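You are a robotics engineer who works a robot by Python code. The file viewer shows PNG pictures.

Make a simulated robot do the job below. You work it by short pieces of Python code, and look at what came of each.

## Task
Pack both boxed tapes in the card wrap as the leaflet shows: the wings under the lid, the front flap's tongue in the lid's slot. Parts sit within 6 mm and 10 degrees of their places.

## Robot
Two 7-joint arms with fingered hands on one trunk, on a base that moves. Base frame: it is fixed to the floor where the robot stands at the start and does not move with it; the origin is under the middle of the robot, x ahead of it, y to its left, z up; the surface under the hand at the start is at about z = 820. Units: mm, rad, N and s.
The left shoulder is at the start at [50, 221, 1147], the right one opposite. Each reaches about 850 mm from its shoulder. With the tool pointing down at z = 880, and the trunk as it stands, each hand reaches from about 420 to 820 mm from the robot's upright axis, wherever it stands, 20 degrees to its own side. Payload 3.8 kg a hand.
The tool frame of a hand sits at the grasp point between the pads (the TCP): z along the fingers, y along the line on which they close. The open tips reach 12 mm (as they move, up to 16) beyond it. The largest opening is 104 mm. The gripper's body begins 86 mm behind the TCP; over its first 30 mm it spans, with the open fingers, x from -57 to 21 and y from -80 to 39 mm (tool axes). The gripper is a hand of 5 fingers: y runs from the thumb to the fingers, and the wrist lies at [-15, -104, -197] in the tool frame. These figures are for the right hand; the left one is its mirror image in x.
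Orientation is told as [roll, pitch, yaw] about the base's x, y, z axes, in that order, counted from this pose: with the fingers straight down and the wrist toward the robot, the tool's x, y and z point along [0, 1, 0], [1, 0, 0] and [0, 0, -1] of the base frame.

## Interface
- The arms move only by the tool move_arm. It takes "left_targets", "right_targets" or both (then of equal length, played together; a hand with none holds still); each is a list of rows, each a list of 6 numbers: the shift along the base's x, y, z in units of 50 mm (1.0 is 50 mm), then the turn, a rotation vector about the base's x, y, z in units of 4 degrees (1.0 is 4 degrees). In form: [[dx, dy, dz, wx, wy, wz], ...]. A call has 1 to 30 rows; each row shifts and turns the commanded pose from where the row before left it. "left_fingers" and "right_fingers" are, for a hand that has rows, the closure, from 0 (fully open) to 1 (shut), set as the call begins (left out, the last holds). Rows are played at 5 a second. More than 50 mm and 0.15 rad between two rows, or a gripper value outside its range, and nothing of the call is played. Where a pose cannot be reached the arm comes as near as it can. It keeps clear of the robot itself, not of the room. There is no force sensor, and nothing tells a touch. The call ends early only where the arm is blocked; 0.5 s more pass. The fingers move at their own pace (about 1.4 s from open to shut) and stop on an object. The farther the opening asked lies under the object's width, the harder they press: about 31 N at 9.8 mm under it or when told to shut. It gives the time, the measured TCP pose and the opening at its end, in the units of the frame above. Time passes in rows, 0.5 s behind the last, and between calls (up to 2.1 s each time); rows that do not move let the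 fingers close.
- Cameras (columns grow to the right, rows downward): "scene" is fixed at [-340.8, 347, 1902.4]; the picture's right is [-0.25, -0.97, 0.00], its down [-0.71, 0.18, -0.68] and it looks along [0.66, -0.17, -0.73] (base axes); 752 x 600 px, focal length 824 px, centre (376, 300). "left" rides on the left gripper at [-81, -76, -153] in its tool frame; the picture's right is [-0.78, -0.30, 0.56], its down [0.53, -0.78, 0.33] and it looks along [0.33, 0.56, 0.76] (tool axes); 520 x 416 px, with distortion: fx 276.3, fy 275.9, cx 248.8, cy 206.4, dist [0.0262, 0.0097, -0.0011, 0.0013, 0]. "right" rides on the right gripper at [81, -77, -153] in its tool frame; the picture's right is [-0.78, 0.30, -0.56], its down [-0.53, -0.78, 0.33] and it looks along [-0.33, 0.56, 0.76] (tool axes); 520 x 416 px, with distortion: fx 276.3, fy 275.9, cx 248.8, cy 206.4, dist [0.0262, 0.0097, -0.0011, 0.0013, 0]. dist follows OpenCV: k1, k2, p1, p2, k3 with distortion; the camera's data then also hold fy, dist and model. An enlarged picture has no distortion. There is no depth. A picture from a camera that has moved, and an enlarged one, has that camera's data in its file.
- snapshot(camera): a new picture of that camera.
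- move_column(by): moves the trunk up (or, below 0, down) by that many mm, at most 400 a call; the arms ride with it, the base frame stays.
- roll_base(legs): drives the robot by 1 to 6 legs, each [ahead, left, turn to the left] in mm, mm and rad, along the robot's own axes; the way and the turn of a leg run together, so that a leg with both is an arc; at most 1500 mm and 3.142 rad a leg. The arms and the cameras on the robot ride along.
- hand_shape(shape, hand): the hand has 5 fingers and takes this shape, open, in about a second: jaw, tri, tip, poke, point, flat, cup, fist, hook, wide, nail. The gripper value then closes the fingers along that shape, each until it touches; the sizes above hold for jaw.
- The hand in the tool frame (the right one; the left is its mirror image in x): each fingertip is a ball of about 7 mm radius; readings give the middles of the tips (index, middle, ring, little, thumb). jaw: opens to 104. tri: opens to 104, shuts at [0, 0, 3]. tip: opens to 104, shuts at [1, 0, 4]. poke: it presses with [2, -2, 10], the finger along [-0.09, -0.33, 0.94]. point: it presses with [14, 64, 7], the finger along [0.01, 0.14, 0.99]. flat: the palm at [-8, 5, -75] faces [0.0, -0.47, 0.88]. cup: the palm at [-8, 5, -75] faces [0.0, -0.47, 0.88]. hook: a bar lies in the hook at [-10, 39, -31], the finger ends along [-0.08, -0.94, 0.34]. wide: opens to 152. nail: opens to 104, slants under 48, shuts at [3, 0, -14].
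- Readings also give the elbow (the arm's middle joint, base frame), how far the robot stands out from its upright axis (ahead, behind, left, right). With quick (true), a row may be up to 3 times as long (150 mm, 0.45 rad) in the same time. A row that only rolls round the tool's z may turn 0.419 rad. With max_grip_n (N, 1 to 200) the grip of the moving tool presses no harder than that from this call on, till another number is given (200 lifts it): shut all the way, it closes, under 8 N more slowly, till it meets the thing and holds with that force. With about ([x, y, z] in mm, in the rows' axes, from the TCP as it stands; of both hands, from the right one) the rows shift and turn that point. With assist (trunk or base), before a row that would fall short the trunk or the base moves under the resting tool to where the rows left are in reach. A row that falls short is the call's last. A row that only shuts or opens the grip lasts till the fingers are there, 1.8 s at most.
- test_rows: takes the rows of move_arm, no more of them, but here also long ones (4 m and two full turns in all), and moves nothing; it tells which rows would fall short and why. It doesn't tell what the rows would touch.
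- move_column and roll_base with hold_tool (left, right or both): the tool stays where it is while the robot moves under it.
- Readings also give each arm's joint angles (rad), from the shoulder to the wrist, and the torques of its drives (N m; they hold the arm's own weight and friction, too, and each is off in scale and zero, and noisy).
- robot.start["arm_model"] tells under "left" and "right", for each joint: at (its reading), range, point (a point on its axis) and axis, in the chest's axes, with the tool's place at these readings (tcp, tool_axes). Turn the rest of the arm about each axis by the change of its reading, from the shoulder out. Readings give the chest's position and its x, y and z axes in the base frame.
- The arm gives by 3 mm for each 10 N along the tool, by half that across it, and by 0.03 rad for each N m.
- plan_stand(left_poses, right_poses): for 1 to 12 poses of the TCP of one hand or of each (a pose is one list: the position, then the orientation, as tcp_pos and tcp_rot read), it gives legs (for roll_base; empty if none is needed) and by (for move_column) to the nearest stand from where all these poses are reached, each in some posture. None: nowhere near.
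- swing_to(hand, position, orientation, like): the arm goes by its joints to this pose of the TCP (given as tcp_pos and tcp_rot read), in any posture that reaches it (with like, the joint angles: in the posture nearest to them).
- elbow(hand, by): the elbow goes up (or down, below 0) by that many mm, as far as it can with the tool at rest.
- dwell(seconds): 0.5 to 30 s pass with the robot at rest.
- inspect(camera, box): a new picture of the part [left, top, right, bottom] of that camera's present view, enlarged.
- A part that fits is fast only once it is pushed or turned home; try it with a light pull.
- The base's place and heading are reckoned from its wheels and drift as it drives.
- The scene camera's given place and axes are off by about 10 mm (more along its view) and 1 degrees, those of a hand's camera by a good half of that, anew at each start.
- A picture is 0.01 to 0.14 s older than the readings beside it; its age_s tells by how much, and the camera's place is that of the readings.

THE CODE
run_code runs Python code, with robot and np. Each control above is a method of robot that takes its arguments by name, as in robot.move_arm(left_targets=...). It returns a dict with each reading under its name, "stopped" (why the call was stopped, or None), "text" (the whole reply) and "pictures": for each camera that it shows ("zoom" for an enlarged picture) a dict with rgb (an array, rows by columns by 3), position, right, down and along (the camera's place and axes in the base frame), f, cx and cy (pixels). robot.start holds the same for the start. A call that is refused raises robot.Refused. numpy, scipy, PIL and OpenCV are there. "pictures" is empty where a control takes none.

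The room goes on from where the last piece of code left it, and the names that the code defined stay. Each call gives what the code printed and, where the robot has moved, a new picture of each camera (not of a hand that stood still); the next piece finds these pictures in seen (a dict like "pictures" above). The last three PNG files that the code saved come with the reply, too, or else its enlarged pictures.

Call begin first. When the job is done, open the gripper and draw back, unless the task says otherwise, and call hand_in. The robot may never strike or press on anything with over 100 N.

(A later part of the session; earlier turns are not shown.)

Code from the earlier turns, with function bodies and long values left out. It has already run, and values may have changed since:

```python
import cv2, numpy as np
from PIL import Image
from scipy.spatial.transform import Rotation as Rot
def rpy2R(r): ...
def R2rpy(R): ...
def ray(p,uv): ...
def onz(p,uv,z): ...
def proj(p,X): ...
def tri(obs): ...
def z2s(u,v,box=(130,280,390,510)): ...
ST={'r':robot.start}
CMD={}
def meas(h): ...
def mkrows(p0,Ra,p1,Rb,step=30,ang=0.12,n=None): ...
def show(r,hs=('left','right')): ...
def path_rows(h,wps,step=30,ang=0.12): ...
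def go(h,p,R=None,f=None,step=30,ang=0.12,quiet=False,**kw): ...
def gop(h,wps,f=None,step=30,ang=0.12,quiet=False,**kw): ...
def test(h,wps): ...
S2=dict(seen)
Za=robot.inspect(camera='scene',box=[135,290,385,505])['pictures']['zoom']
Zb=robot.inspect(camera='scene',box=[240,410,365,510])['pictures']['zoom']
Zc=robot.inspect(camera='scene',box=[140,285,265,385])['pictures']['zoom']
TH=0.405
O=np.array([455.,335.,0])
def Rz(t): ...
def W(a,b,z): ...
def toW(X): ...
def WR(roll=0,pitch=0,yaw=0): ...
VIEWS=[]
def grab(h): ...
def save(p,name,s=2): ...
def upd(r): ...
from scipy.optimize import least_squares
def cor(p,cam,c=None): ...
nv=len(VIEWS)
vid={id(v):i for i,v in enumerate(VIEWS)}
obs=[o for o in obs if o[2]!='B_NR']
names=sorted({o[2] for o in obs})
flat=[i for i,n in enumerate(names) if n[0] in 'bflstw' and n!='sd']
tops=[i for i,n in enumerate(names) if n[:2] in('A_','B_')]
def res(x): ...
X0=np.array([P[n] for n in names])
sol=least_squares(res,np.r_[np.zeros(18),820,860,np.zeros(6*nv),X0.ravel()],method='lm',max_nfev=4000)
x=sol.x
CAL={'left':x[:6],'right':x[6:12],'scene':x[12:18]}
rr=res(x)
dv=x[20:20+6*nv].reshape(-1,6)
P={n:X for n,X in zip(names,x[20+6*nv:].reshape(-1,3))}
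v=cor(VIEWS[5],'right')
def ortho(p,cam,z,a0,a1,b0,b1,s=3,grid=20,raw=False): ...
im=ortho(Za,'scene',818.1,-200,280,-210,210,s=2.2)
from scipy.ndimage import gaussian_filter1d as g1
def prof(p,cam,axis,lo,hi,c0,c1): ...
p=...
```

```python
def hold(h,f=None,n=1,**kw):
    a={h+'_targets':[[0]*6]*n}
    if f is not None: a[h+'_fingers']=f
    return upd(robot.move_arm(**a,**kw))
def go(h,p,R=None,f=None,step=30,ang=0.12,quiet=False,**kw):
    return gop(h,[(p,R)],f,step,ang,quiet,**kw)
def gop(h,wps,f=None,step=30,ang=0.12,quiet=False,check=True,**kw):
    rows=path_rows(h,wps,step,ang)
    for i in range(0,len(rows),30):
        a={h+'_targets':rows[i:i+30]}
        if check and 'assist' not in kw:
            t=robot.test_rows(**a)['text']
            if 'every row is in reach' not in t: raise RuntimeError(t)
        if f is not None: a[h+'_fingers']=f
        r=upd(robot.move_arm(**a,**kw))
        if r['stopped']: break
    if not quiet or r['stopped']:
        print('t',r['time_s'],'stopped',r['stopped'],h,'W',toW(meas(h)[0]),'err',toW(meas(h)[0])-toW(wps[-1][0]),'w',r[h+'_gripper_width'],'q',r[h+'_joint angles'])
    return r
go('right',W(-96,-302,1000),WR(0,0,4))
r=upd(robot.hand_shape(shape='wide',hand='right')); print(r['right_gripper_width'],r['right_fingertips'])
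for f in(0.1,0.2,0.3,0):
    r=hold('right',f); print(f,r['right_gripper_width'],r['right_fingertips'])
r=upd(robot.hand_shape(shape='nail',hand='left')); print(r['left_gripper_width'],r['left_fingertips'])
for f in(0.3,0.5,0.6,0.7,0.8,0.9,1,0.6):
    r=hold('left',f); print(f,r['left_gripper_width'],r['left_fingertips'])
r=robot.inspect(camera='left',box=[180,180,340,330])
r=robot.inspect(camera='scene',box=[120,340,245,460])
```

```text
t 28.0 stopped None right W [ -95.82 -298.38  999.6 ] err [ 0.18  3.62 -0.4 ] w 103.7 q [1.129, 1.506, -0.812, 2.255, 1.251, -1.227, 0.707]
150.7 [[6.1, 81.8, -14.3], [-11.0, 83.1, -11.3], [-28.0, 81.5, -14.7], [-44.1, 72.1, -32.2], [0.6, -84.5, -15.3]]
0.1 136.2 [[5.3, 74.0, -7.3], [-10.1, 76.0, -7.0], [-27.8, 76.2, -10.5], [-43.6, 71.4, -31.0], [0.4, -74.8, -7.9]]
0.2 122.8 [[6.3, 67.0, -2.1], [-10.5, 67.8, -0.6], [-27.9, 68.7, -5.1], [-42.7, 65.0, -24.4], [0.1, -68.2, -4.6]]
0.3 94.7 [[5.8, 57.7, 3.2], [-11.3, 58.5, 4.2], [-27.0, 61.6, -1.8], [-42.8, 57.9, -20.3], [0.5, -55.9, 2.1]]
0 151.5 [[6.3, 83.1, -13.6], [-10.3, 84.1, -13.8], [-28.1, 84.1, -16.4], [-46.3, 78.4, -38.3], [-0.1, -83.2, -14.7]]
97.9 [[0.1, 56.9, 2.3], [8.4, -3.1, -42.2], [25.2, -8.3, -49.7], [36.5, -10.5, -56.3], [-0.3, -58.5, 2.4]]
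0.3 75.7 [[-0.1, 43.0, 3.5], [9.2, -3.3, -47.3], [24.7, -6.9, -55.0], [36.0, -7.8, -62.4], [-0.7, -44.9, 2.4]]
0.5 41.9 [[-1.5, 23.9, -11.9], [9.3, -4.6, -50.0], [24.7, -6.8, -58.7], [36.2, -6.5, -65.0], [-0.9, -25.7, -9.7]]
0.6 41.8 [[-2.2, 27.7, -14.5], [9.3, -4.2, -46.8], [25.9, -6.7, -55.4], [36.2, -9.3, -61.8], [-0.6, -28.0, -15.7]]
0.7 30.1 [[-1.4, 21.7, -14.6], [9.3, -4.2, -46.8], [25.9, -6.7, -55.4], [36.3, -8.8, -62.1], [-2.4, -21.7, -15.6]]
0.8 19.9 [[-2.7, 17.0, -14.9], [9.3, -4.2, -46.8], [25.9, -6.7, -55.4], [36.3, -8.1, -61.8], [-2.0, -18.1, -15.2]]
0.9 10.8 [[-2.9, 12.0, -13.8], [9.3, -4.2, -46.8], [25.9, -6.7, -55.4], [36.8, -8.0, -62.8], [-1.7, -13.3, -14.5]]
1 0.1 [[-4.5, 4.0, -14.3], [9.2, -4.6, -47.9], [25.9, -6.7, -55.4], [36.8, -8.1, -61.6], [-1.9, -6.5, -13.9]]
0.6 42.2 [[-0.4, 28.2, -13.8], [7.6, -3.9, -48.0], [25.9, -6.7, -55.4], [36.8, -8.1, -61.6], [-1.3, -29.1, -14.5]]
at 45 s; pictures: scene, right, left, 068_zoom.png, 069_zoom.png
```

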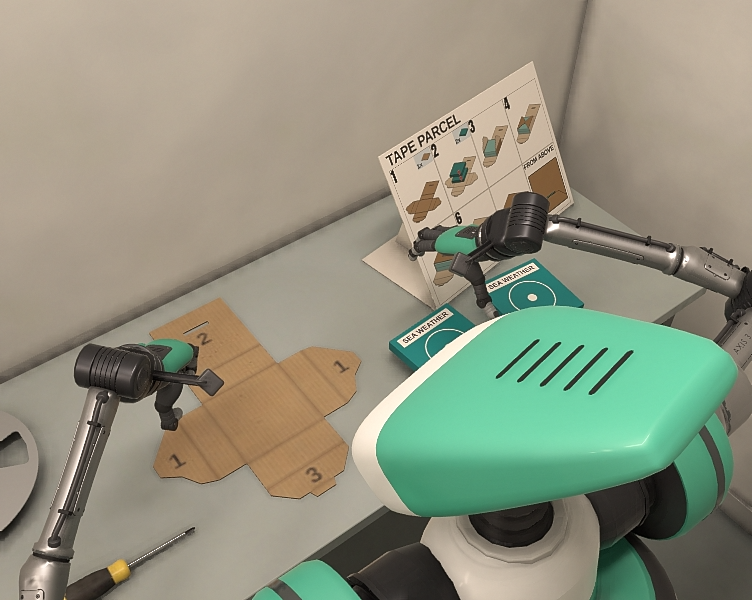

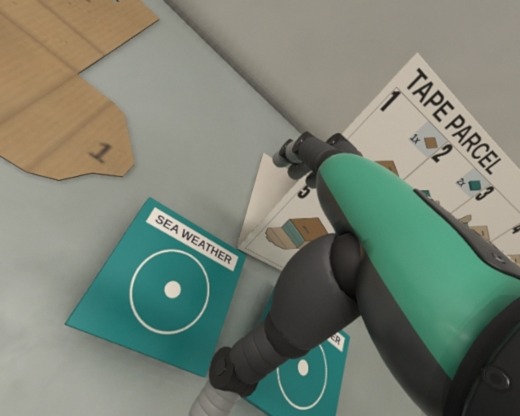

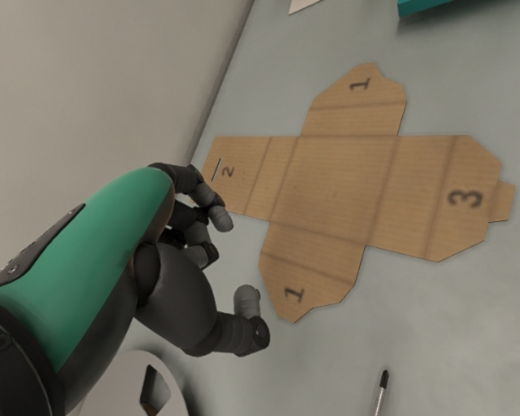

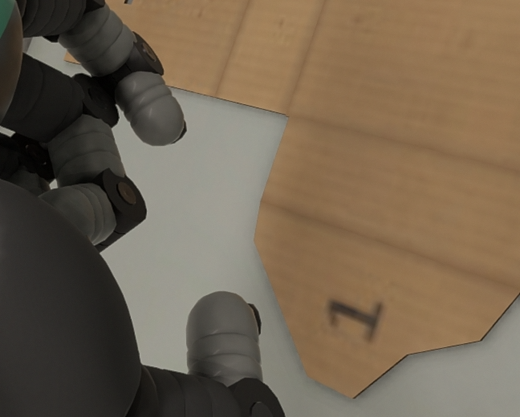

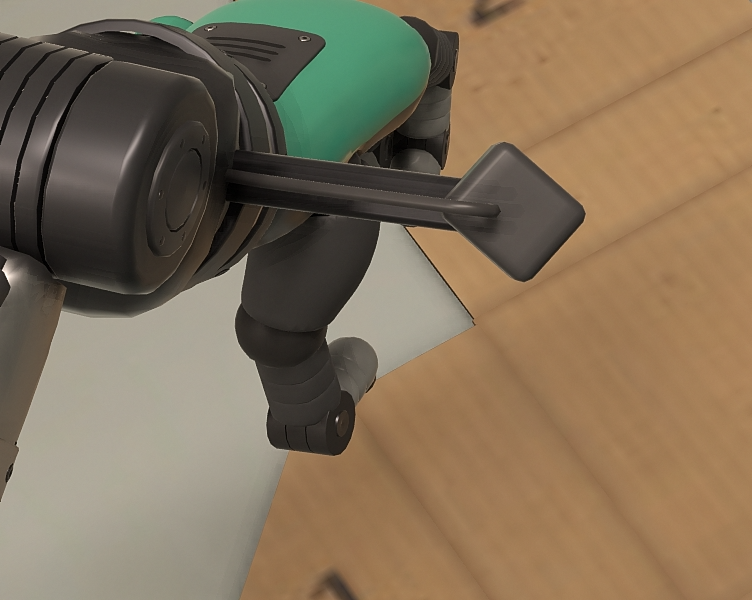

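```python
for h in('left','right'): CMD[h]=meas(h)
RES={'left':[],'right':[]}
def sync(h): CMD[h]=meas(h); RES[h]=[]
def path_rows(h,wps,step=30,ang=0.12,start=None):
    p,R=CMD[h] if start is None else start; rows=[]
    for (p1,R1) in wps:
        if R1 is None: R1=R
        rows+=mkrows(p,R,p1,R1,step,ang); p,R=np.array(p1,float),R1
    return rows
def apply_rows(h,rows):
    p,R=CMD[h]
    for w in rows:
        p=p+50*np.array(w[:3]); R=Rot.from_rotvec(np.radians(4*np.array(w[3:]))).as_matrix()@R
    CMD[h]=(p,R)
def rep(h,r):
    p,R=meas(h); e=toW(p)-toW(CMD[h][0]); er=np.degrees(Rot.from_matrix(R@CMD[h][1].T).as_rotvec())@Rz(TH)
    RES[h].append(np.r_[e,er])
    print('t',r['time_s'],'stop',r['stopped'],h,'W',toW(p),'e',e,'er',er,'w',r[h+'_gripper_width'],'q',np.array(r[h+'_joint angles']))
def play(L=None,Rr=None,fl=None,fr=None,check=True,quiet=False,**kw):
    n=max(len(L or []),len(Rr or []))
    if L is not None: L=L+[[0]*6]*(n-len(L))
    if Rr is not None: Rr=Rr+[[0]*6]*(n-len(Rr))
    for i in range(0,n,30):
        a={}
        if L is not None: a['left_targets']=L[i:i+30]
        if Rr is not None: a['right_targets']=Rr[i:i+30]
        if check:
            t=robot.test_rows(**a)['text']
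            if 'fall short' in t or 'in reach' not in t: raise RuntimeError(t)
        if fl is not None: a['left_fingers']=fl
        if fr is not None: a['right_fingers']=fr
        r=upd(robot.move_arm(**a,**kw))
        for h in('left','right'):
            if h+'_targets' in a: apply_rows(h,a[h+'_targets'])
        if r['stopped']:
            print('STOPPED',r['stopped']); 
            for h in('left','right'):
                if h+'_targets' in a: rep(h,r); sync(h)
            raise RuntimeError('stopped')
    if not quiet:
        if L is not None: rep('left',r)
        if Rr is not None: rep('right',r)
    return r
def gop(h,wps,f=None,step=30,ang=0.12,**kw):
    rows=path_rows(h,wps,step,ang)
    return play(L=rows,fl=f,**kw) if h=='left' else play(Rr=rows,fr=f,**kw)
def go(h,p,R=None,f=None,step=30,ang=0.12,**kw): return gop(h,[(p,R)],f,step,ang,**kw)
def tips(h):
    p,R=meas(h); return toW(p+np.array(ST['r'][h+'_fingertips'])@R.T)
go('left',W(-40,260,1020),WR(0,0,-30))
go('right',W(-96.3,-297,930),WR(0,0,3.9))
go('right',W(-96.3,-297,880),WR(0,0,3.9),step=15)
print(tips('right'))
p=grab('right');save(p,'a.png')
q=cor(p,'right')
for n,uv in dict(A_FL=0,A_FR=0,A_NL=0,A_NR=0).items(): print(n,2*proj(q,P[n]))
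```

```text
t 46.1 stop None left W [ -40.02  261.2  1019.5 ] e [-0.02  1.2  -0.5 ] er [ 0.05 -0.03 -0.25] w 42.1 q [ 1.05  1.2  -0.61  1.96  1.42 -1.32  0.1 ]
t 47.1 stop None right W [ -97.57 -296.87  930.7 ] e [-1.27  0.13  0.7 ] er [-0.07  0.22  0.23] w 151.6 q [ 0.99  1.52 -0.91  2.27  1.07 -1.06  0.78]
t 48.5 stop None right W [ -96.15 -295.09  879.9 ] e [ 0.15  1.91 -0.1 ] er [-0.02  0.23  0.23] w 151.6 q [ 0.9   1.49 -0.98  2.24  0.92 -0.96  0.84]
[[ -13.66 -282.82  893.17]
 [ -11.47 -299.31  893.36]
 [ -10.18 -317.06  895.96]
 [ -14.47 -335.62  917.89]
 [-179.67 -301.01  896.34]]
A_FL [[394.83 290.  ]]
A_FR [[639.47 470.27]]
A_NL [[167.25 652.04]]
A_NR [[574.8  819.41]]
at 48 s; pictures: scene, right, left, a.png
```

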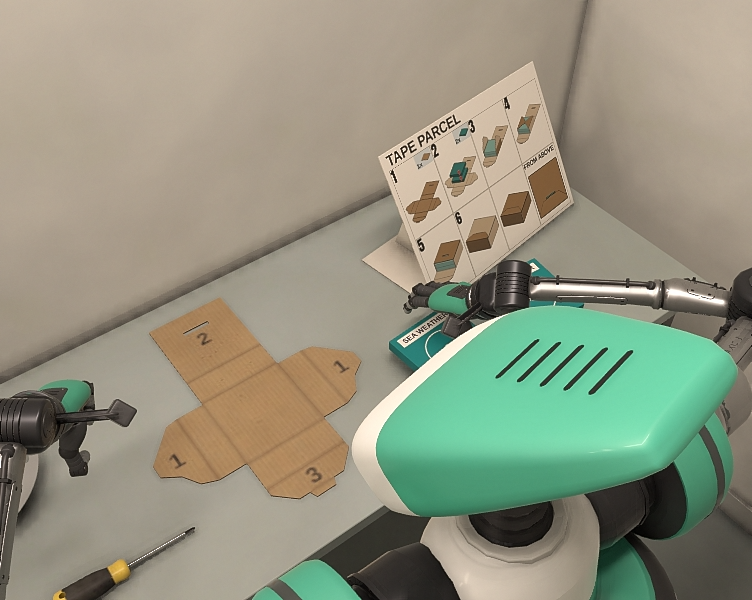

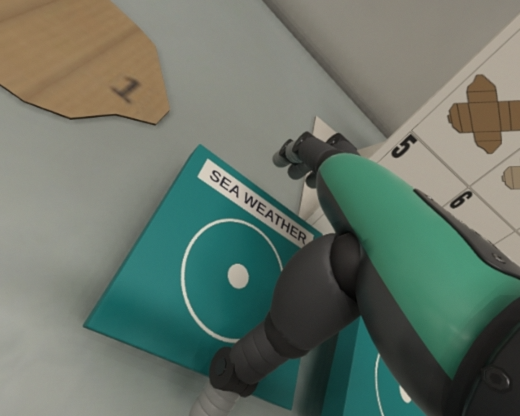

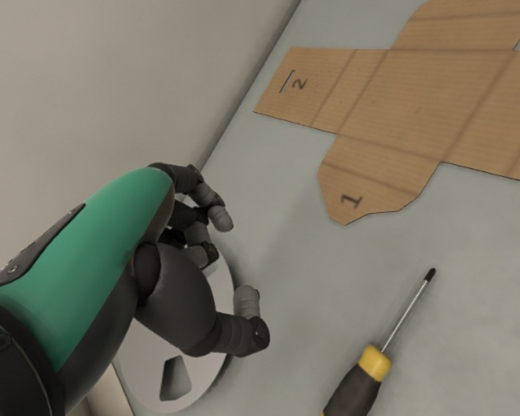

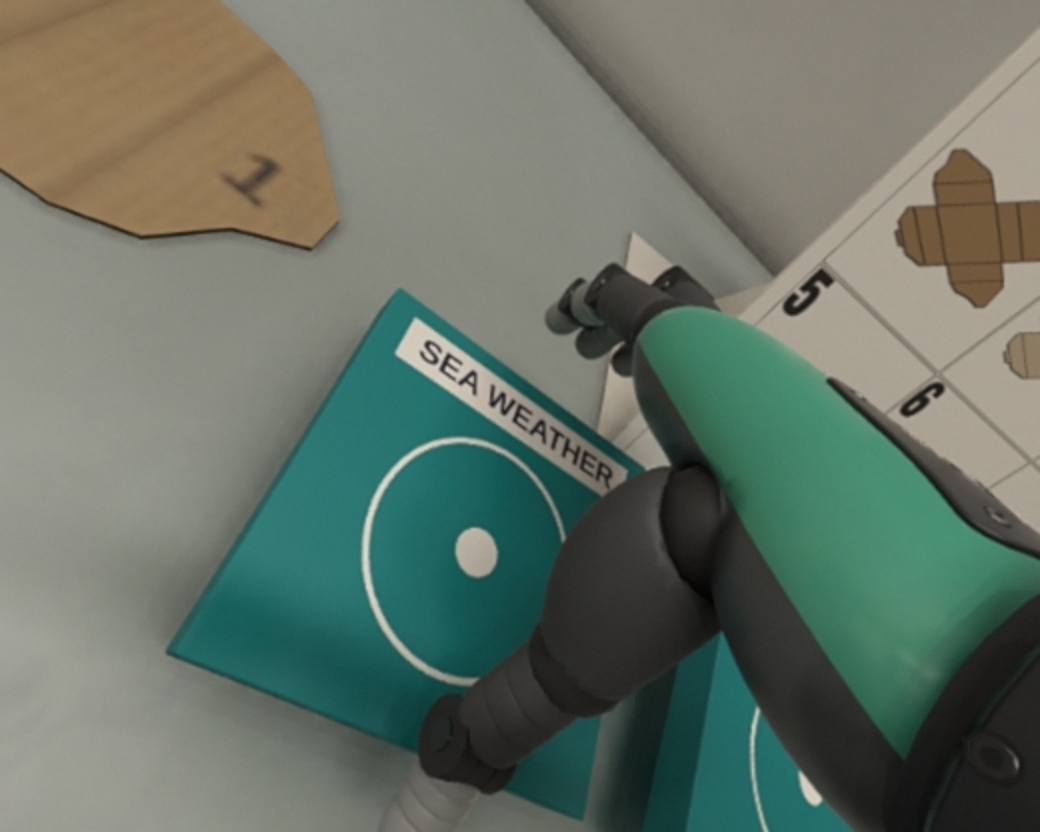

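```python
go('right',W(-96.3,-297,847),WR(0,0,3.9),step=10)
print(tips('right'))
r=hold('right',1.0,max_grip_n=14); r=hold('right',None,n=2); rep('right',r); print(r['right_fingertips']); print(tips('right'))
p=grab('right');save(p,'a.png')
```

```text
t 49.6 stop None right W [ -96.77 -294.5   848.9 ] e [-0.47  2.5   1.9 ] er [0.1  0.24 0.11] w 151.6 q [ 0.85  1.46 -1.01  2.21  0.83 -0.91  0.87]
[[ -14.25 -282.42  862.18]
 [ -12.09 -298.91  862.34]
 [ -10.84 -316.67  864.91]
 [ -15.16 -335.27  886.79]
 [-180.3  -300.29  865.34]]
t 51.3 stop None right W [ -96.23 -294.51  849.4 ] e [0.07 2.49 2.4 ] er [-0.09  0.45  0.23] w 142.5 q [ 0.85  1.46 -1.01  2.2   0.84 -0.91  0.87]
[[5.1, 78.2, -11.9], [-11.4, 67.9, -0.9], [-27.0, 74.9, -10.6], [-46.0, 77.6, -38.0], [1.3, -83.0, -14.5]]
[[ -18.5  -283.78  860.67]
 [ -27.68 -300.99  849.77]
 [ -19.5  -316.04  859.43]
 [ -15.22 -334.75  886.82]
 [-178.99 -299.16  864.56]]
at 51 s; pictures: scene, right, a.png
```

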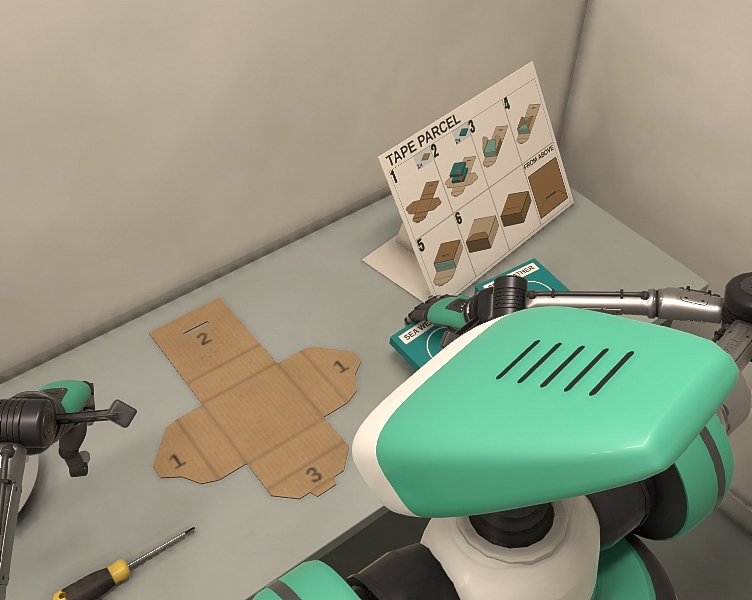

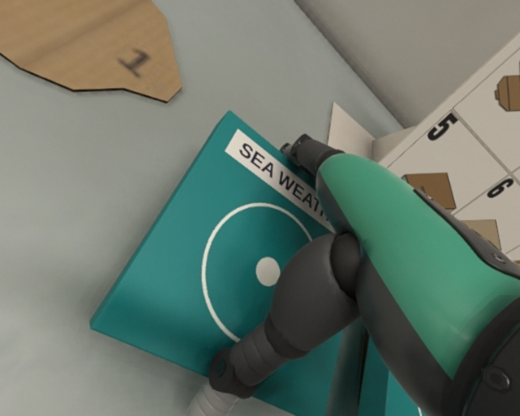

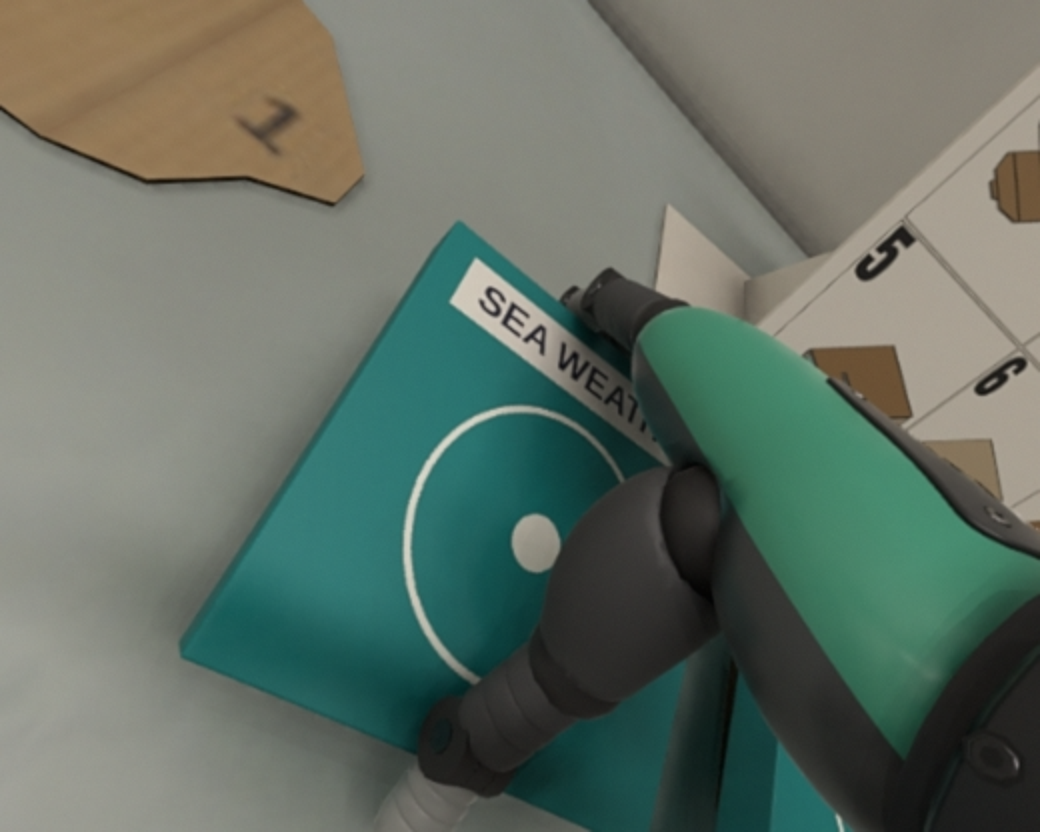

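```python
q=cor(p,'right')
for n in('A_FL','A_NL','A_c'): print(n,2*proj(q,P[n]))
Ac=np.mean([P[n] for n in('A_FL','A_FR','A_NL','A_NR')],0)
print('dot offset',(toW(P['A_c'])-toW(Ac)))
def fitbox(q,ob,c0,yaw0,s=2,fix=None):
    M=dict(FL=(67.3,67.3,0),FR=(67.3,-67.3,0),NL=(-67.3,67.3,0),NR=(-67.3,-67.3,0),c=(-8.2,0,0))
    def f(x):
        R=Rot.from_euler('xyz',x[3:]).as_matrix(); out=[]
        for n,uv in ob.items(): out+=list(proj(q,W(*(x[:3]+R@np.array(M[n]))))[0]-np.array(uv)/s)
        if fix is not None: out+=[(x[2]-fix)*5,x[3]*500,x[4]*500]
        return out
    so=least_squares(f,np.r_[c0,0,0,np.radians(yaw0)]); print('box',so.x[:3],np.degrees(so.x[3:]),'res',so.fun); return so.x
fitbox(q,dict(FL=(460,221),NL=(183,655),c=(535,543)),[-96,-302,863],4)
r=robot.inspect(camera='scene',box=[380,270,505,390])
r=robot.inspect(camera='right',box=[60,250,260,416])
```

```text
A_FL [[439.74 241.47]]
A_NL [[192.45 649.33]]
A_c [[529.49 538.31]]
dot offset [-8.25 -0.47  0.06]
box [ -98.65 -301.93  867.96] [ 0.31 -7.88  3.53] res [ 0. -0.  0. -0.  0.  0.]
at 51 s; pictures: 085_zoom.png, 086_zoom.png
```

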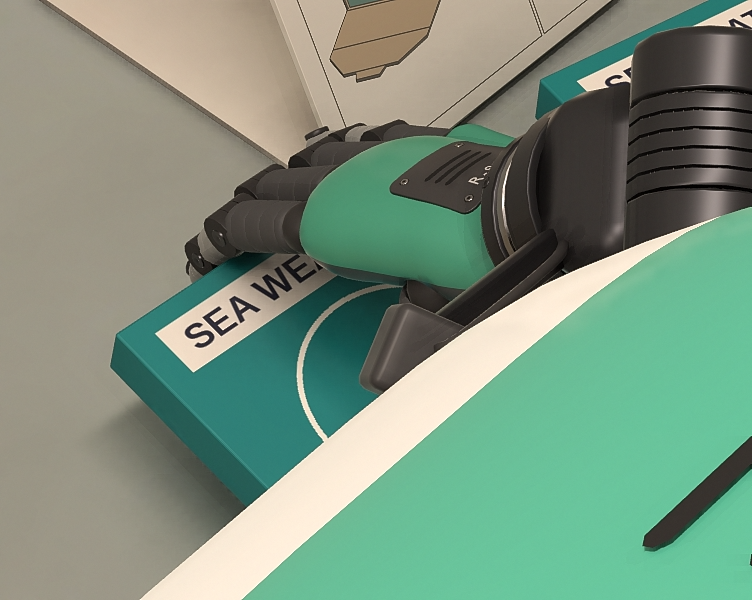

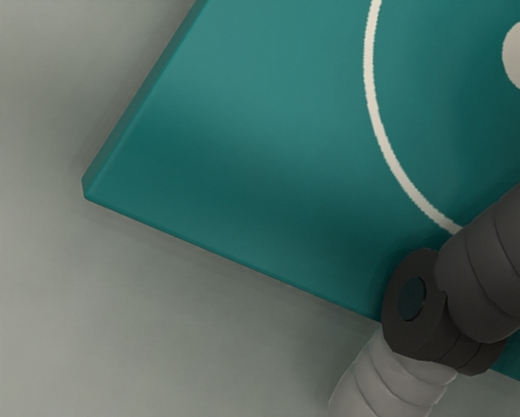

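```python
def ontool(p,cam,uv,x):
    q=cor(p,cam); o,d=ray(q,np.array(uv)/2); t,R=p['tool']; o=(o-t)@R; d=d@R
    return o+d*(x-o[0])/d[0]
for x in(0,8): print('IP',ontool(p,'right',(445,735),x),'mcp',ontool(p,'right',(575,665),x),'PIP',ontool(p,'right',(597,287),x+6))
r=hold('right',0.0); r=hold('right',None,n=2); rep('right',r); print(r['right_fingertips'])
p=grab('right');save(p,'a.png')
go('right',W(-96.3,-297,880),WR(0,0,3.9),step=10)
p2=grab('right');save(p2,'b.png')
```

```text
IP [  0.   -64.4  -13.74] mcp [  0.   -47.88 -54.83] PIP [  6.    81.76 -30.27]
IP [  8.   -65.55 -27.85] mcp [  8.   -50.78 -64.58] PIP [ 14.    63.67 -43.7 ]
t 57.2 stop None right W [ -96.06 -295.89  847.4 ] e [0.24 1.11 0.4 ] er [-0.02  0.23  0.17] w 146.8 q [ 0.85  1.46 -1.01  2.2   0.83 -0.91  0.87]
[[6.0, 79.7, -12.7], [-10.8, 72.6, -5.0], [-28.5, 78.6, -12.4], [-46.0, 77.6, -38.0], [0.6, -84.5, -17.4]]
t 58.5 stop None right W [ -94.97 -296.9   880.7 ] e [1.33 0.1  0.7 ] er [-0.01  0.11  0.17] w 152.0 q [ 0.89  1.49 -0.96  2.24  0.93 -0.96  0.83]
at 58 s; pictures: scene, right, a.png, b.png
```

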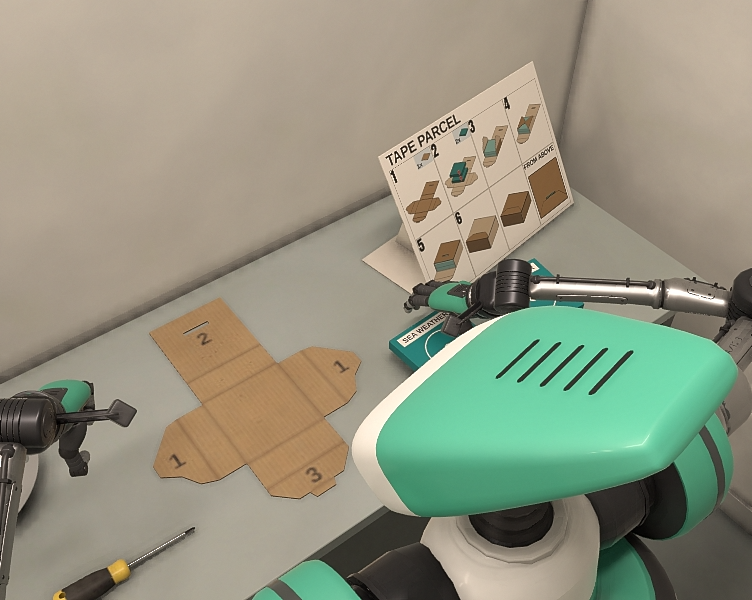

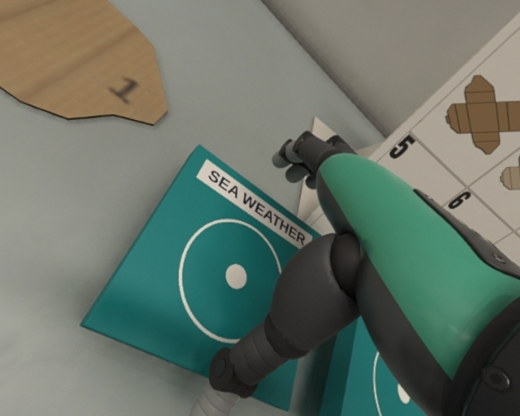

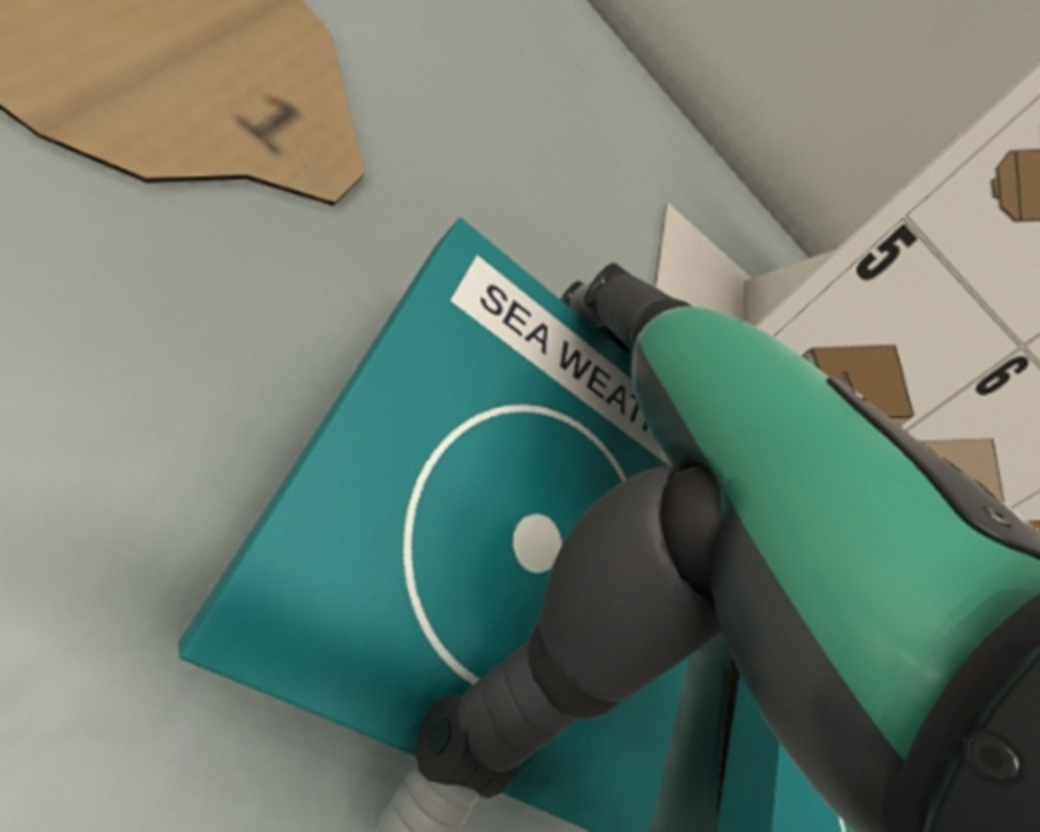

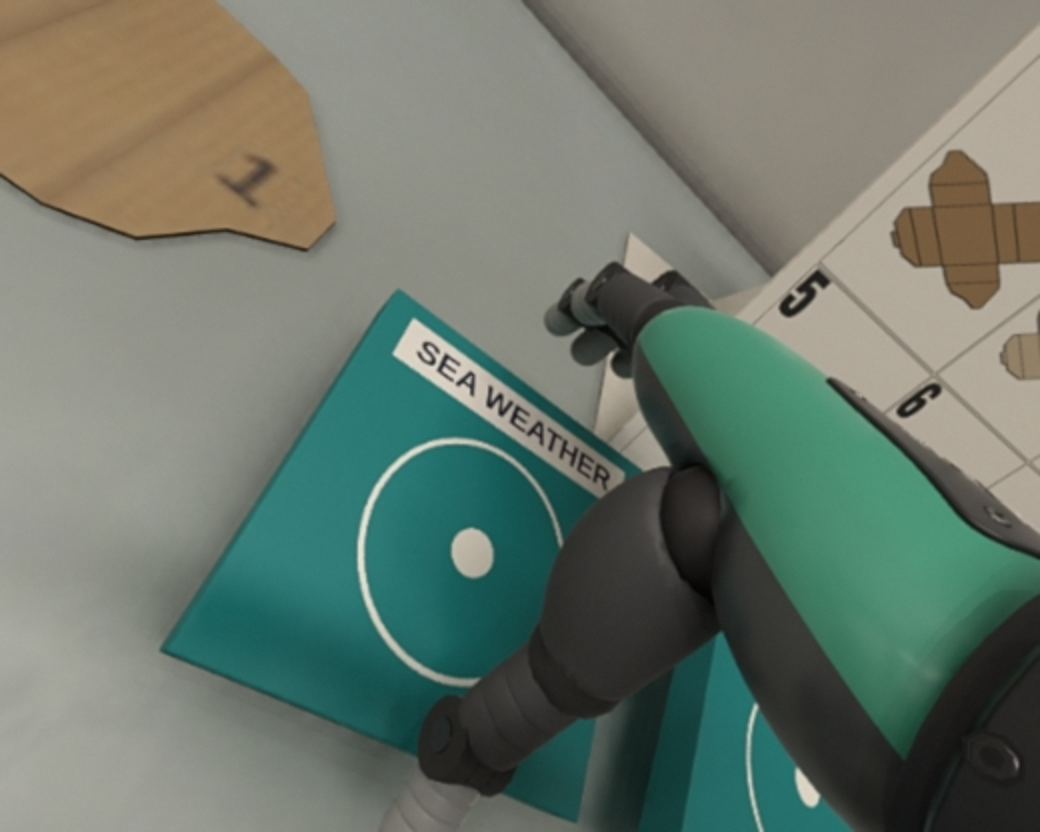

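```python
print(np.mean(RES['right'],0))
go('right',W(-96,-297,1000),WR(0,0,0))
upd(robot.hand_shape(shape='tip',hand='right')); upd(robot.hand_shape(shape='tip',hand='left'))
def pose6(p,R): return list(p)+list(R2rpy(R))
Ls=[pose6(W(-96,-418,857),WR(-25,0,-5)),pose6(W(3,72,830),WR(-25,0,0)),pose6(W(-96,-228,857),WR(-25,0,4))]
Rs=[pose6(W(-96,-567,857),WR(25,0,-5)),pose6(W(3,-78,830),WR(25,0,0)),pose6(W(-96,-376,857),WR(25,0,4))]
print((WR(25,0,0)[:,2])@Rz(TH))
print(robot.plan_stand(left_poses=Ls,right_poses=Rs)['text'])
print(toW([*ST['r']['robot x, y, heading'][:2],0]))
```

```text
[ 0.01  1.37  1.   -0.02  0.25  0.19]
t 59.9 stop None right W [ -94.69 -297.02 1002.5 ] e [ 1.31 -0.02  2.5 ] er [ 0.   -0.17  0.46] w 152.0 q [ 1.08  1.48 -0.76  2.26  1.2  -1.27  0.78]
[ 0.    0.42 -0.91]
legs: [[75.0, -75.0, 0.0]]
by: -100.0
[-547.93   -5.34    0.  ]
at 62 s; pictures: scene, right, left
```

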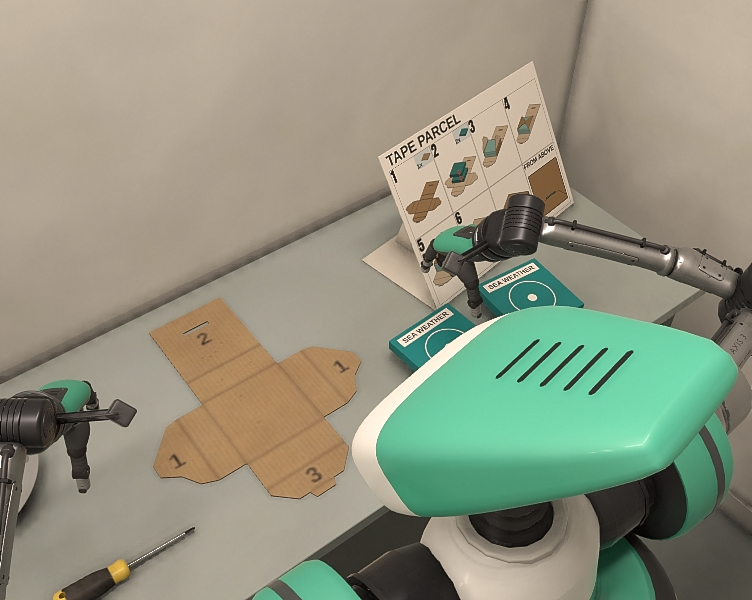

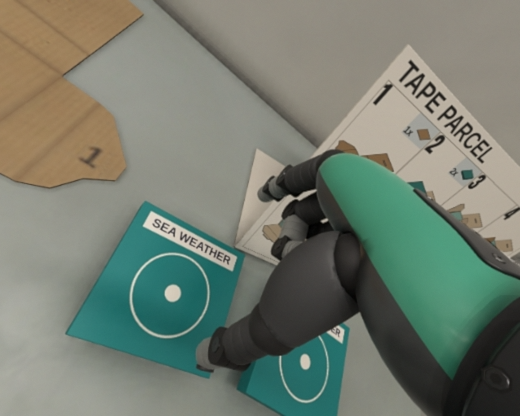

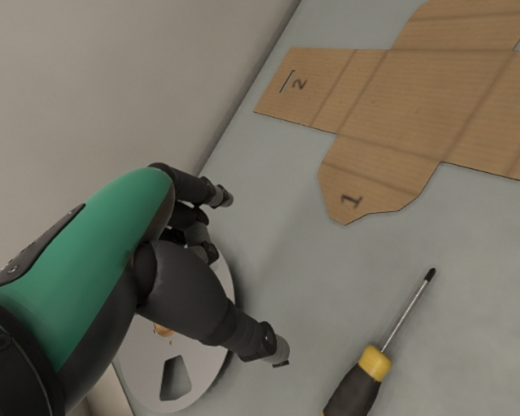

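```python
print(toW(onz(cor(S2['scene'],'scene'),(708,285),816)),toW(onz(cor(S2['scene'],'scene'),(385,507),816)))
r=upd(robot.roll_base(legs=[[0,-230,0]])); print(r['stopped'],r['robot x, y, heading'],toW([*r['robot x, y, heading'][:2],0]))
sync('left');sync('right')
print(robot.plan_stand(left_poses=Ls,right_poses=Rs)['text'])
play(L=path_rows('left',[(W(-40,60,980),WR(0,0,-25))]),Rr=path_rows('right',[(W(-90,-400,1000),WR(0,0,-10))]),fl=0.25,fr=0.25)
pl=grab('left');pr=grab('right');save(pl,'a.png');save(pr,'b.png')
print(ST['r']['left_fingertips'],ST['r']['right_fingertips'])
```

```text
[-245.   -816.61  816.  ] [-249.98  -56.48  816.  ]
None [34.1, -86.2, 0.391] [-552.81 -221.28    0.  ]
legs: []
by: -100.0
t 68.1 stop None left W [-41.09  61.25 983.1 ] e [-1.09  1.25  3.1 ] er [ 0.12  0.13 -0.15] w 78.1 q [ 0.94  1.29 -0.61  1.98  1.37 -1.2   0.16]
t 68.1 stop None right W [ -90.5  -398.91 1000.2 ] e [-0.5   1.09  0.2 ] er [-0.32 -0.18 -0.03] w 74.5 q [ 1.22  0.94 -0.89  2.27  0.87 -1.78  1.19]
[[-0.3, 46.3, 4.6], [8.3, -3.7, -47.4], [24.4, -6.5, -54.6], [37.9, -7.6, -61.7], [0.0, -46.1, 2.8]] [[-0.2, 45.7, 3.8], [-9.1, -3.9, -46.3], [-24.3, -8.1, -55.0], [-35.6, -7.6, -61.6], [-0.2, -45.6, 2.6]]
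at 68 s; pictures: scene, right, left, a.png, b.png
```

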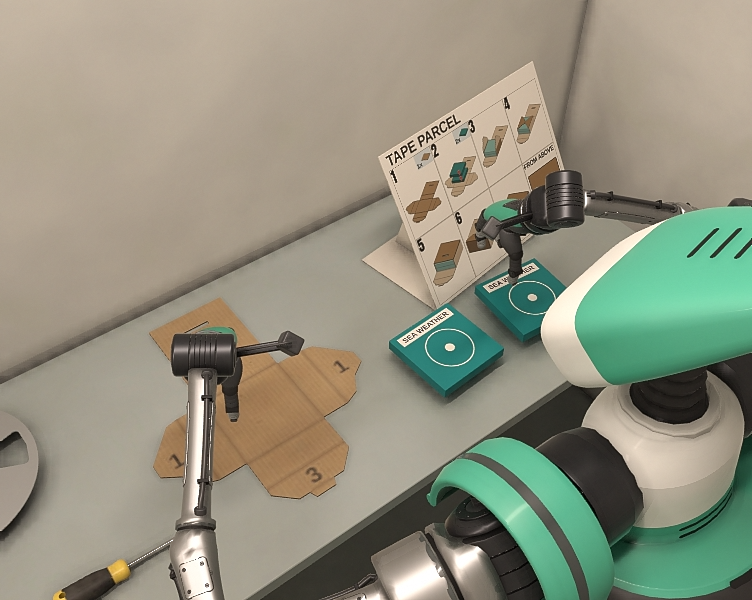

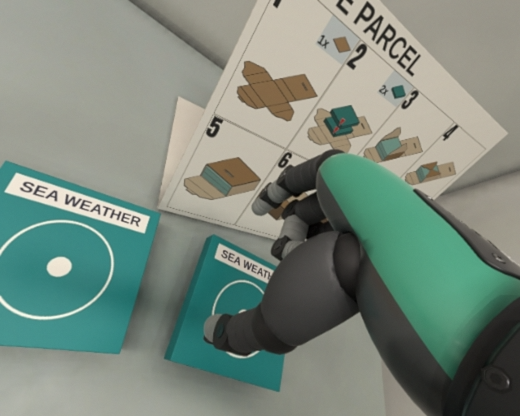

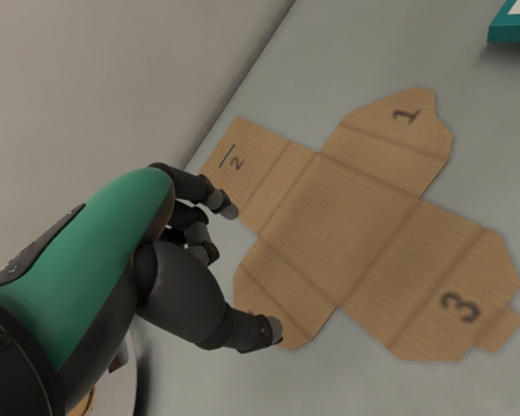

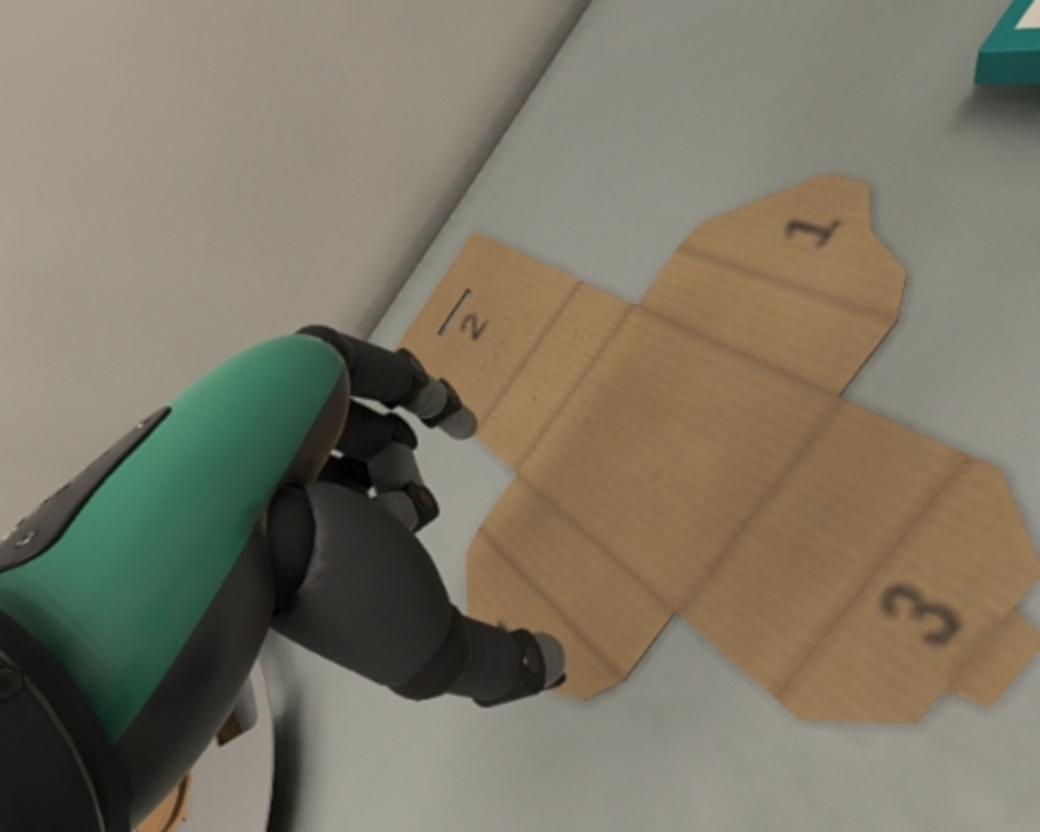

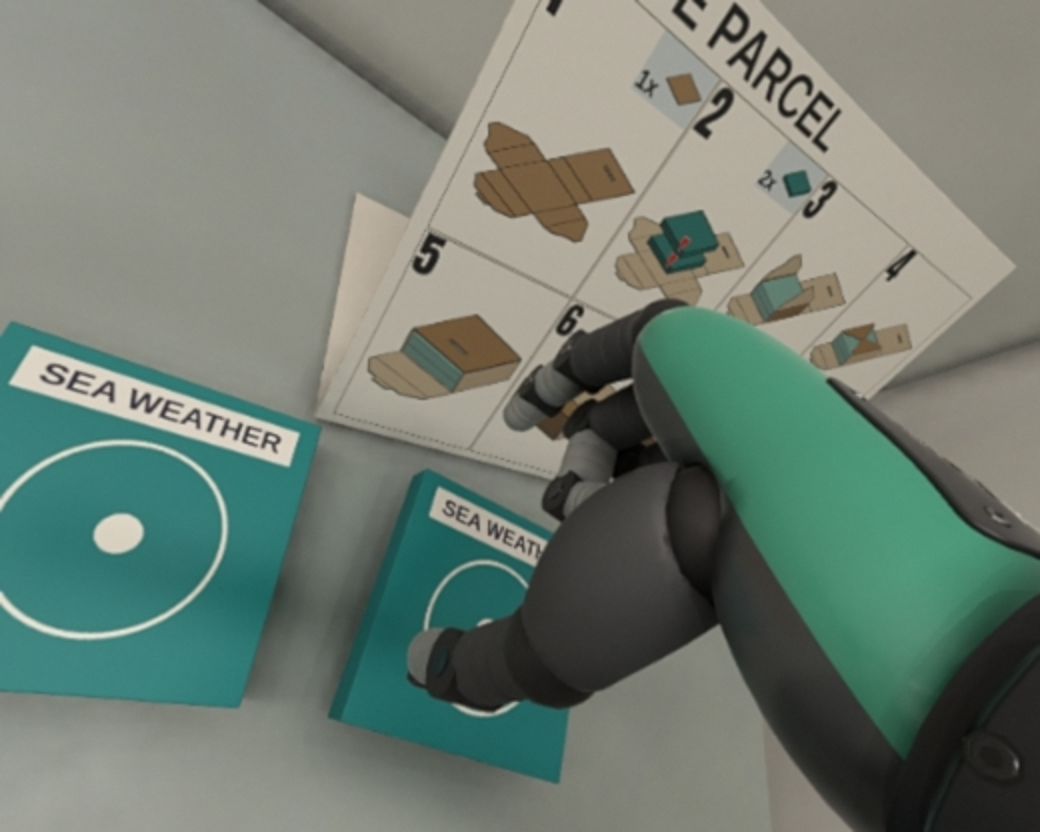

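```python
O0,TH0=O.copy(),TH
PW={n:toW(X) for n,X in P.items()}
_cor=cor
def cor(p,cam,c=None):
    q=_cor(p,cam,c)
    if cam=='scene':
        M=Rz(TH)@Rz(TH0).T
        q['position']=O+M@(q['position']-O0)
        for k in('right','down','along'): q[k]=M@q[k]
    return q
def reloc(lst,s=2,apply=True):
    global O,TH
    def f(x):
        out=[]
        for p,ob in lst:
            q=cor(p,p['hand'])
            for n,uv in ob.items():
                X=O+np.r_[x[:2],0]+Rz(TH+x[2])@(PW[n] if isinstance(n,str) else np.array(n))
                out+=list(proj(q,X)[0]-np.array(uv)/s)
        return out
    so=least_squares(f,np.zeros(3)); print('drift',so.x[:2],np.degrees(so.x[2]),'res',so.fun)
    if apply: O=O+np.r_[so.x[:2],0]; TH+=so.x[2]
obl=dict(bFL=(516,473),bFR=(638,304),bNR=(840,396),bNL=(676,612),lidR=(474,233),wR_b=(826,174),wR_c=(868,180),wR_e=(906,270),wR_f=(899,318),f_d=(800,719),f_c=(918,723),t_c=(991,707),wL_e=(586,701),wL_f=(626,679))
obr=dict(B_FL=(428,470),B_NL=(341,721),L_bl=(317,416),L_foot=(357,193))
reloc([(pl,obl)],apply=False);reloc([(pr,obr)],apply=False)
reloc([(pl,obl),(pr,obr)])
xa=fitbox(cor(pr,'right'),dict(FL=(12,322),FR=(320,427),NR=(240,707),c=(119,533)),[-96,-302,863],4,fix=863)
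xb=fitbox(cor(pr,'right'),dict(FL=(428,470),NL=(341,721),NR=(559,783)),[-96,-492,863],-4,fix=863)
q=cor(pl,'left'); 
print(toW(onz(q,(979/2,52/2),863)))
for dz in(18,20,22,24):print(dz,2*proj(q,onz(q,(979/2,52/2),863)-[0,0,dz]),(975,83))
Z=robot.inspect(camera='scene',box=[385,295,510,400])['pictures']['zoom']
```

```text
drift [1.1  0.45] 0.004522437787104399 res [ 0.48  0.5  -0.26  0.04 -0.08 -0.43  0.14  0.2   0.27 -0.12  1.    0.29  0.33  1.26  0.46  0.78 -1.19  0.16  0.17 -0.33 -0.32  0.1   0.67 -1.42 -0.1  -0.18
 -0.49  0.38]
drift [ 2.07 -0.25] -0.04768595782359634 res [-0.45  0.31  0.22 -0.66 -0.33  0.48  0.11  0.41]
drift [1.2  0.31] 0.01588545586212336 res [ 0.53  0.4  -0.22 -0.07 -0.02 -0.6   0.22  0.05  0.29 -0.19  1.03  0.16  0.36  1.11  0.51  0.61 -1.13 -0.01  0.28 -0.52 -0.2  -0.12  0.79 -1.66 -0.01 -0.31
 -0.4   0.24 -1.06  0.15 -0.49 -0.63 -1.01  0.33 -0.56  0.1 ]
box [ -95.44 -301.81  863.02] [ 0.  -0.   3.6] res [-0.07  0.46  0.2   0.1  -0.54 -0.58  0.24  0.16  0.08  0.01 -0.  ]
box [ -96.61 -493.27  863.  ] [-0.   -0.   -5.03] res [-0.42 -0.07  0.46 -0.16 -0.19  0.27  0.01 -0.01 -0.03]
[ -32.88 -232.72  863.  ]
18 [[974.53  82.55]] (975, 83)
20 [[974.07  85.75]] (975, 83)
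22 [[973.62  88.9 ]] (975, 83)
24 [[973.17  92.02]] (975, 83)
at 68 s; pictures: 107_zoom.png
```

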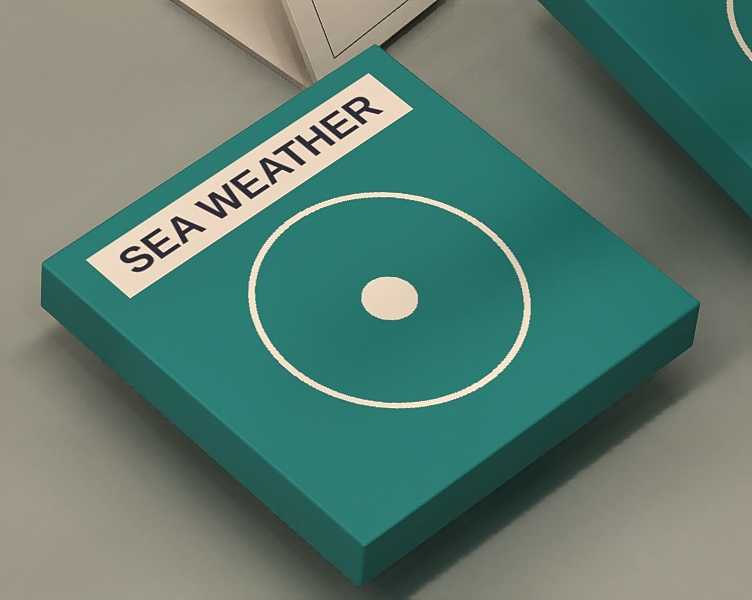

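```python
ROLL={'left':-24,'right':16}
def bi(c,yaw,half):
    out={}
    for h,s in(('left',1),('right',-1)):
        R=WR(ROLL[h],0,yaw)
        m=np.array(c,float)+Rz(np.radians(yaw))@np.array([0,s*half,0])
        out[h]=(W(*m)-R@np.array([0,0,3.3]),R)
    return out
def birows(seq,step=25,ang=0.1):
    L=[];Rr=[];cur=dict(CMD)
    for t in seq:
        n=max(len(mkrows(*cur[h],*t[h],step,ang)) for h in t)
        L+=mkrows(*cur['left'],*t['left'],n=n); Rr+=mkrows(*cur['right'],*t['right'],n=n); cur=t
    return L,Rr
def bigo(seq,step=25,ang=0.1,**kw):
    L,Rr=birows(seq,step,ang); return play(L=L,Rr=Rr,**kw)
def bitest(seq):
    L,Rr=birows(seq,1000,3); print(robot.test_rows(left_targets=L,right_targets=Rr)['text'].split('\nleft fingertips')[0])
cA=np.array([-95.9,-301.9]); cB=np.array([-96.3,-492.8]); cW=np.array([3.2,-2.9])
bitest([bi([*cA,950],3.7,88),bi([*cA,854],3.7,88),bi([*cA,854],3.7,70),bi([*cA,900],3.7,70),bi([*cW,900],0,70),bi([*cW,829],0,70),bi([*cW,829],0,90),bi([*cW,950],0,90),bi([*cB,950],-5,90),bi([*cB,854],-5,70)])
```

```text
every row is in reach
at 68 s; pictures: scene
```

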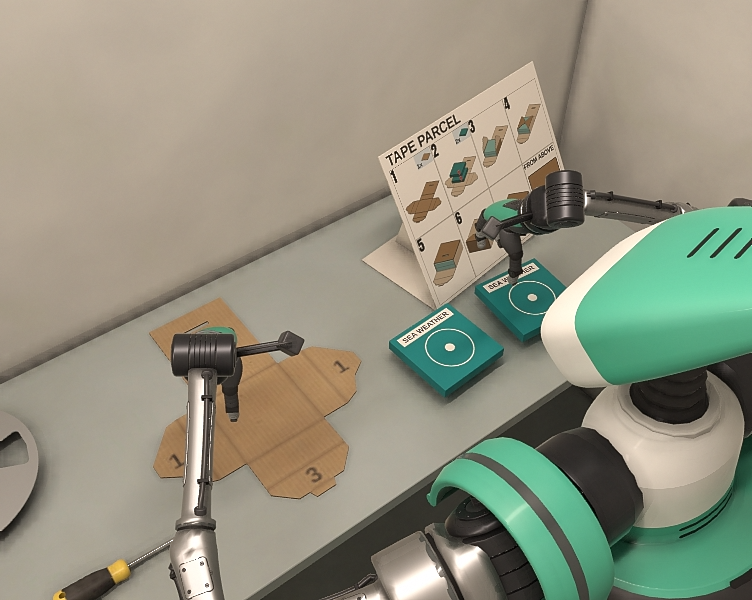

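```python
bigo([bi([*cA,950],3.7,86)])
bigo([bi([*cA,875],3.7,84)],step=15)
print(tips('left'),tips('right'))
bigo([bi([*cA,854],3.7,82)],step=8)
print(tips('left'),tips('right'))
save(grab('left'),'a.png');save(grab('right'),'b.png')
```

```text
t 71.0 stop None left W [-101.46 -211.64  954.4 ] e [0.07 3.09 1.39] er [-0.11 -0.12 -0.16] w 78.1 q [ 0.94  0.68 -0.89  2.29  0.62 -1.5   1.42]
t 71.0 stop None right W [ -90.1 -387.8  955.1] e [0.2  0.83 1.93] er [-0.3  -0.08  0.24] w 74.8 q [ 0.94  1.17 -0.78  2.27  1.04 -1.2   1.  ]
t 72.8 stop None left W [-100.81 -213.67  878.3 ] e [0.6  3.07 0.29] er [-0.05 -0.18  0.24] w 78.1 q [ 0.81  0.71 -1.    2.23  0.45 -1.33  1.44]
t 72.8 stop None right W [ -91.79 -384.89  880.1 ] e [-1.37  1.74  1.93] er [-0.3  -0.08  0.12] w 74.8 q [ 0.82  1.17 -0.89  2.24  0.85 -1.04  1.04]
[[ -54.46 -212.63  874.36]
 [-106.47 -187.09  918.18]
 [-110.47 -169.68  918.19]
 [-112.62 -154.57  919.16]
 [-146.71 -217.97  875.61]] [[ -46.24 -381.01  876.43]
 [ -94.3  -406.4   922.21]
 [ -97.37 -423.63  926.46]
 [ -96.03 -436.23  929.76]
 [-137.32 -387.42  877.5 ]]
t 73.9 stop None left W [-101.52 -216.08  857.4 ] e [-0.24  2.65  0.39] er [-0.05 -0.18  0.35] w 78.1 q [ 0.78  0.7  -1.02  2.2   0.4  -1.29  1.45]
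t 73.9 stop None right W [ -91.42 -382.77  858.6 ] e [-0.87  1.87  1.43] er [-0.12 -0.18  0.07] w 74.8 q [ 0.79  1.15 -0.92  2.21  0.8  -1.    1.05]
[[ -55.17 -214.95  853.46]
 [-107.23 -189.51  897.28]
 [-111.27 -172.12  897.29]
 [-113.45 -157.01  898.26]
 [-147.42 -220.48  854.71]] [[ -45.86 -378.92  855.03]
 [ -94.03 -404.4   900.63]
 [ -97.12 -421.64  904.83]
 [ -95.8  -434.25  908.09]
 [-136.95 -385.24  855.91]]
at 74 s; pictures: scene, right, left, a.png, b.png
```

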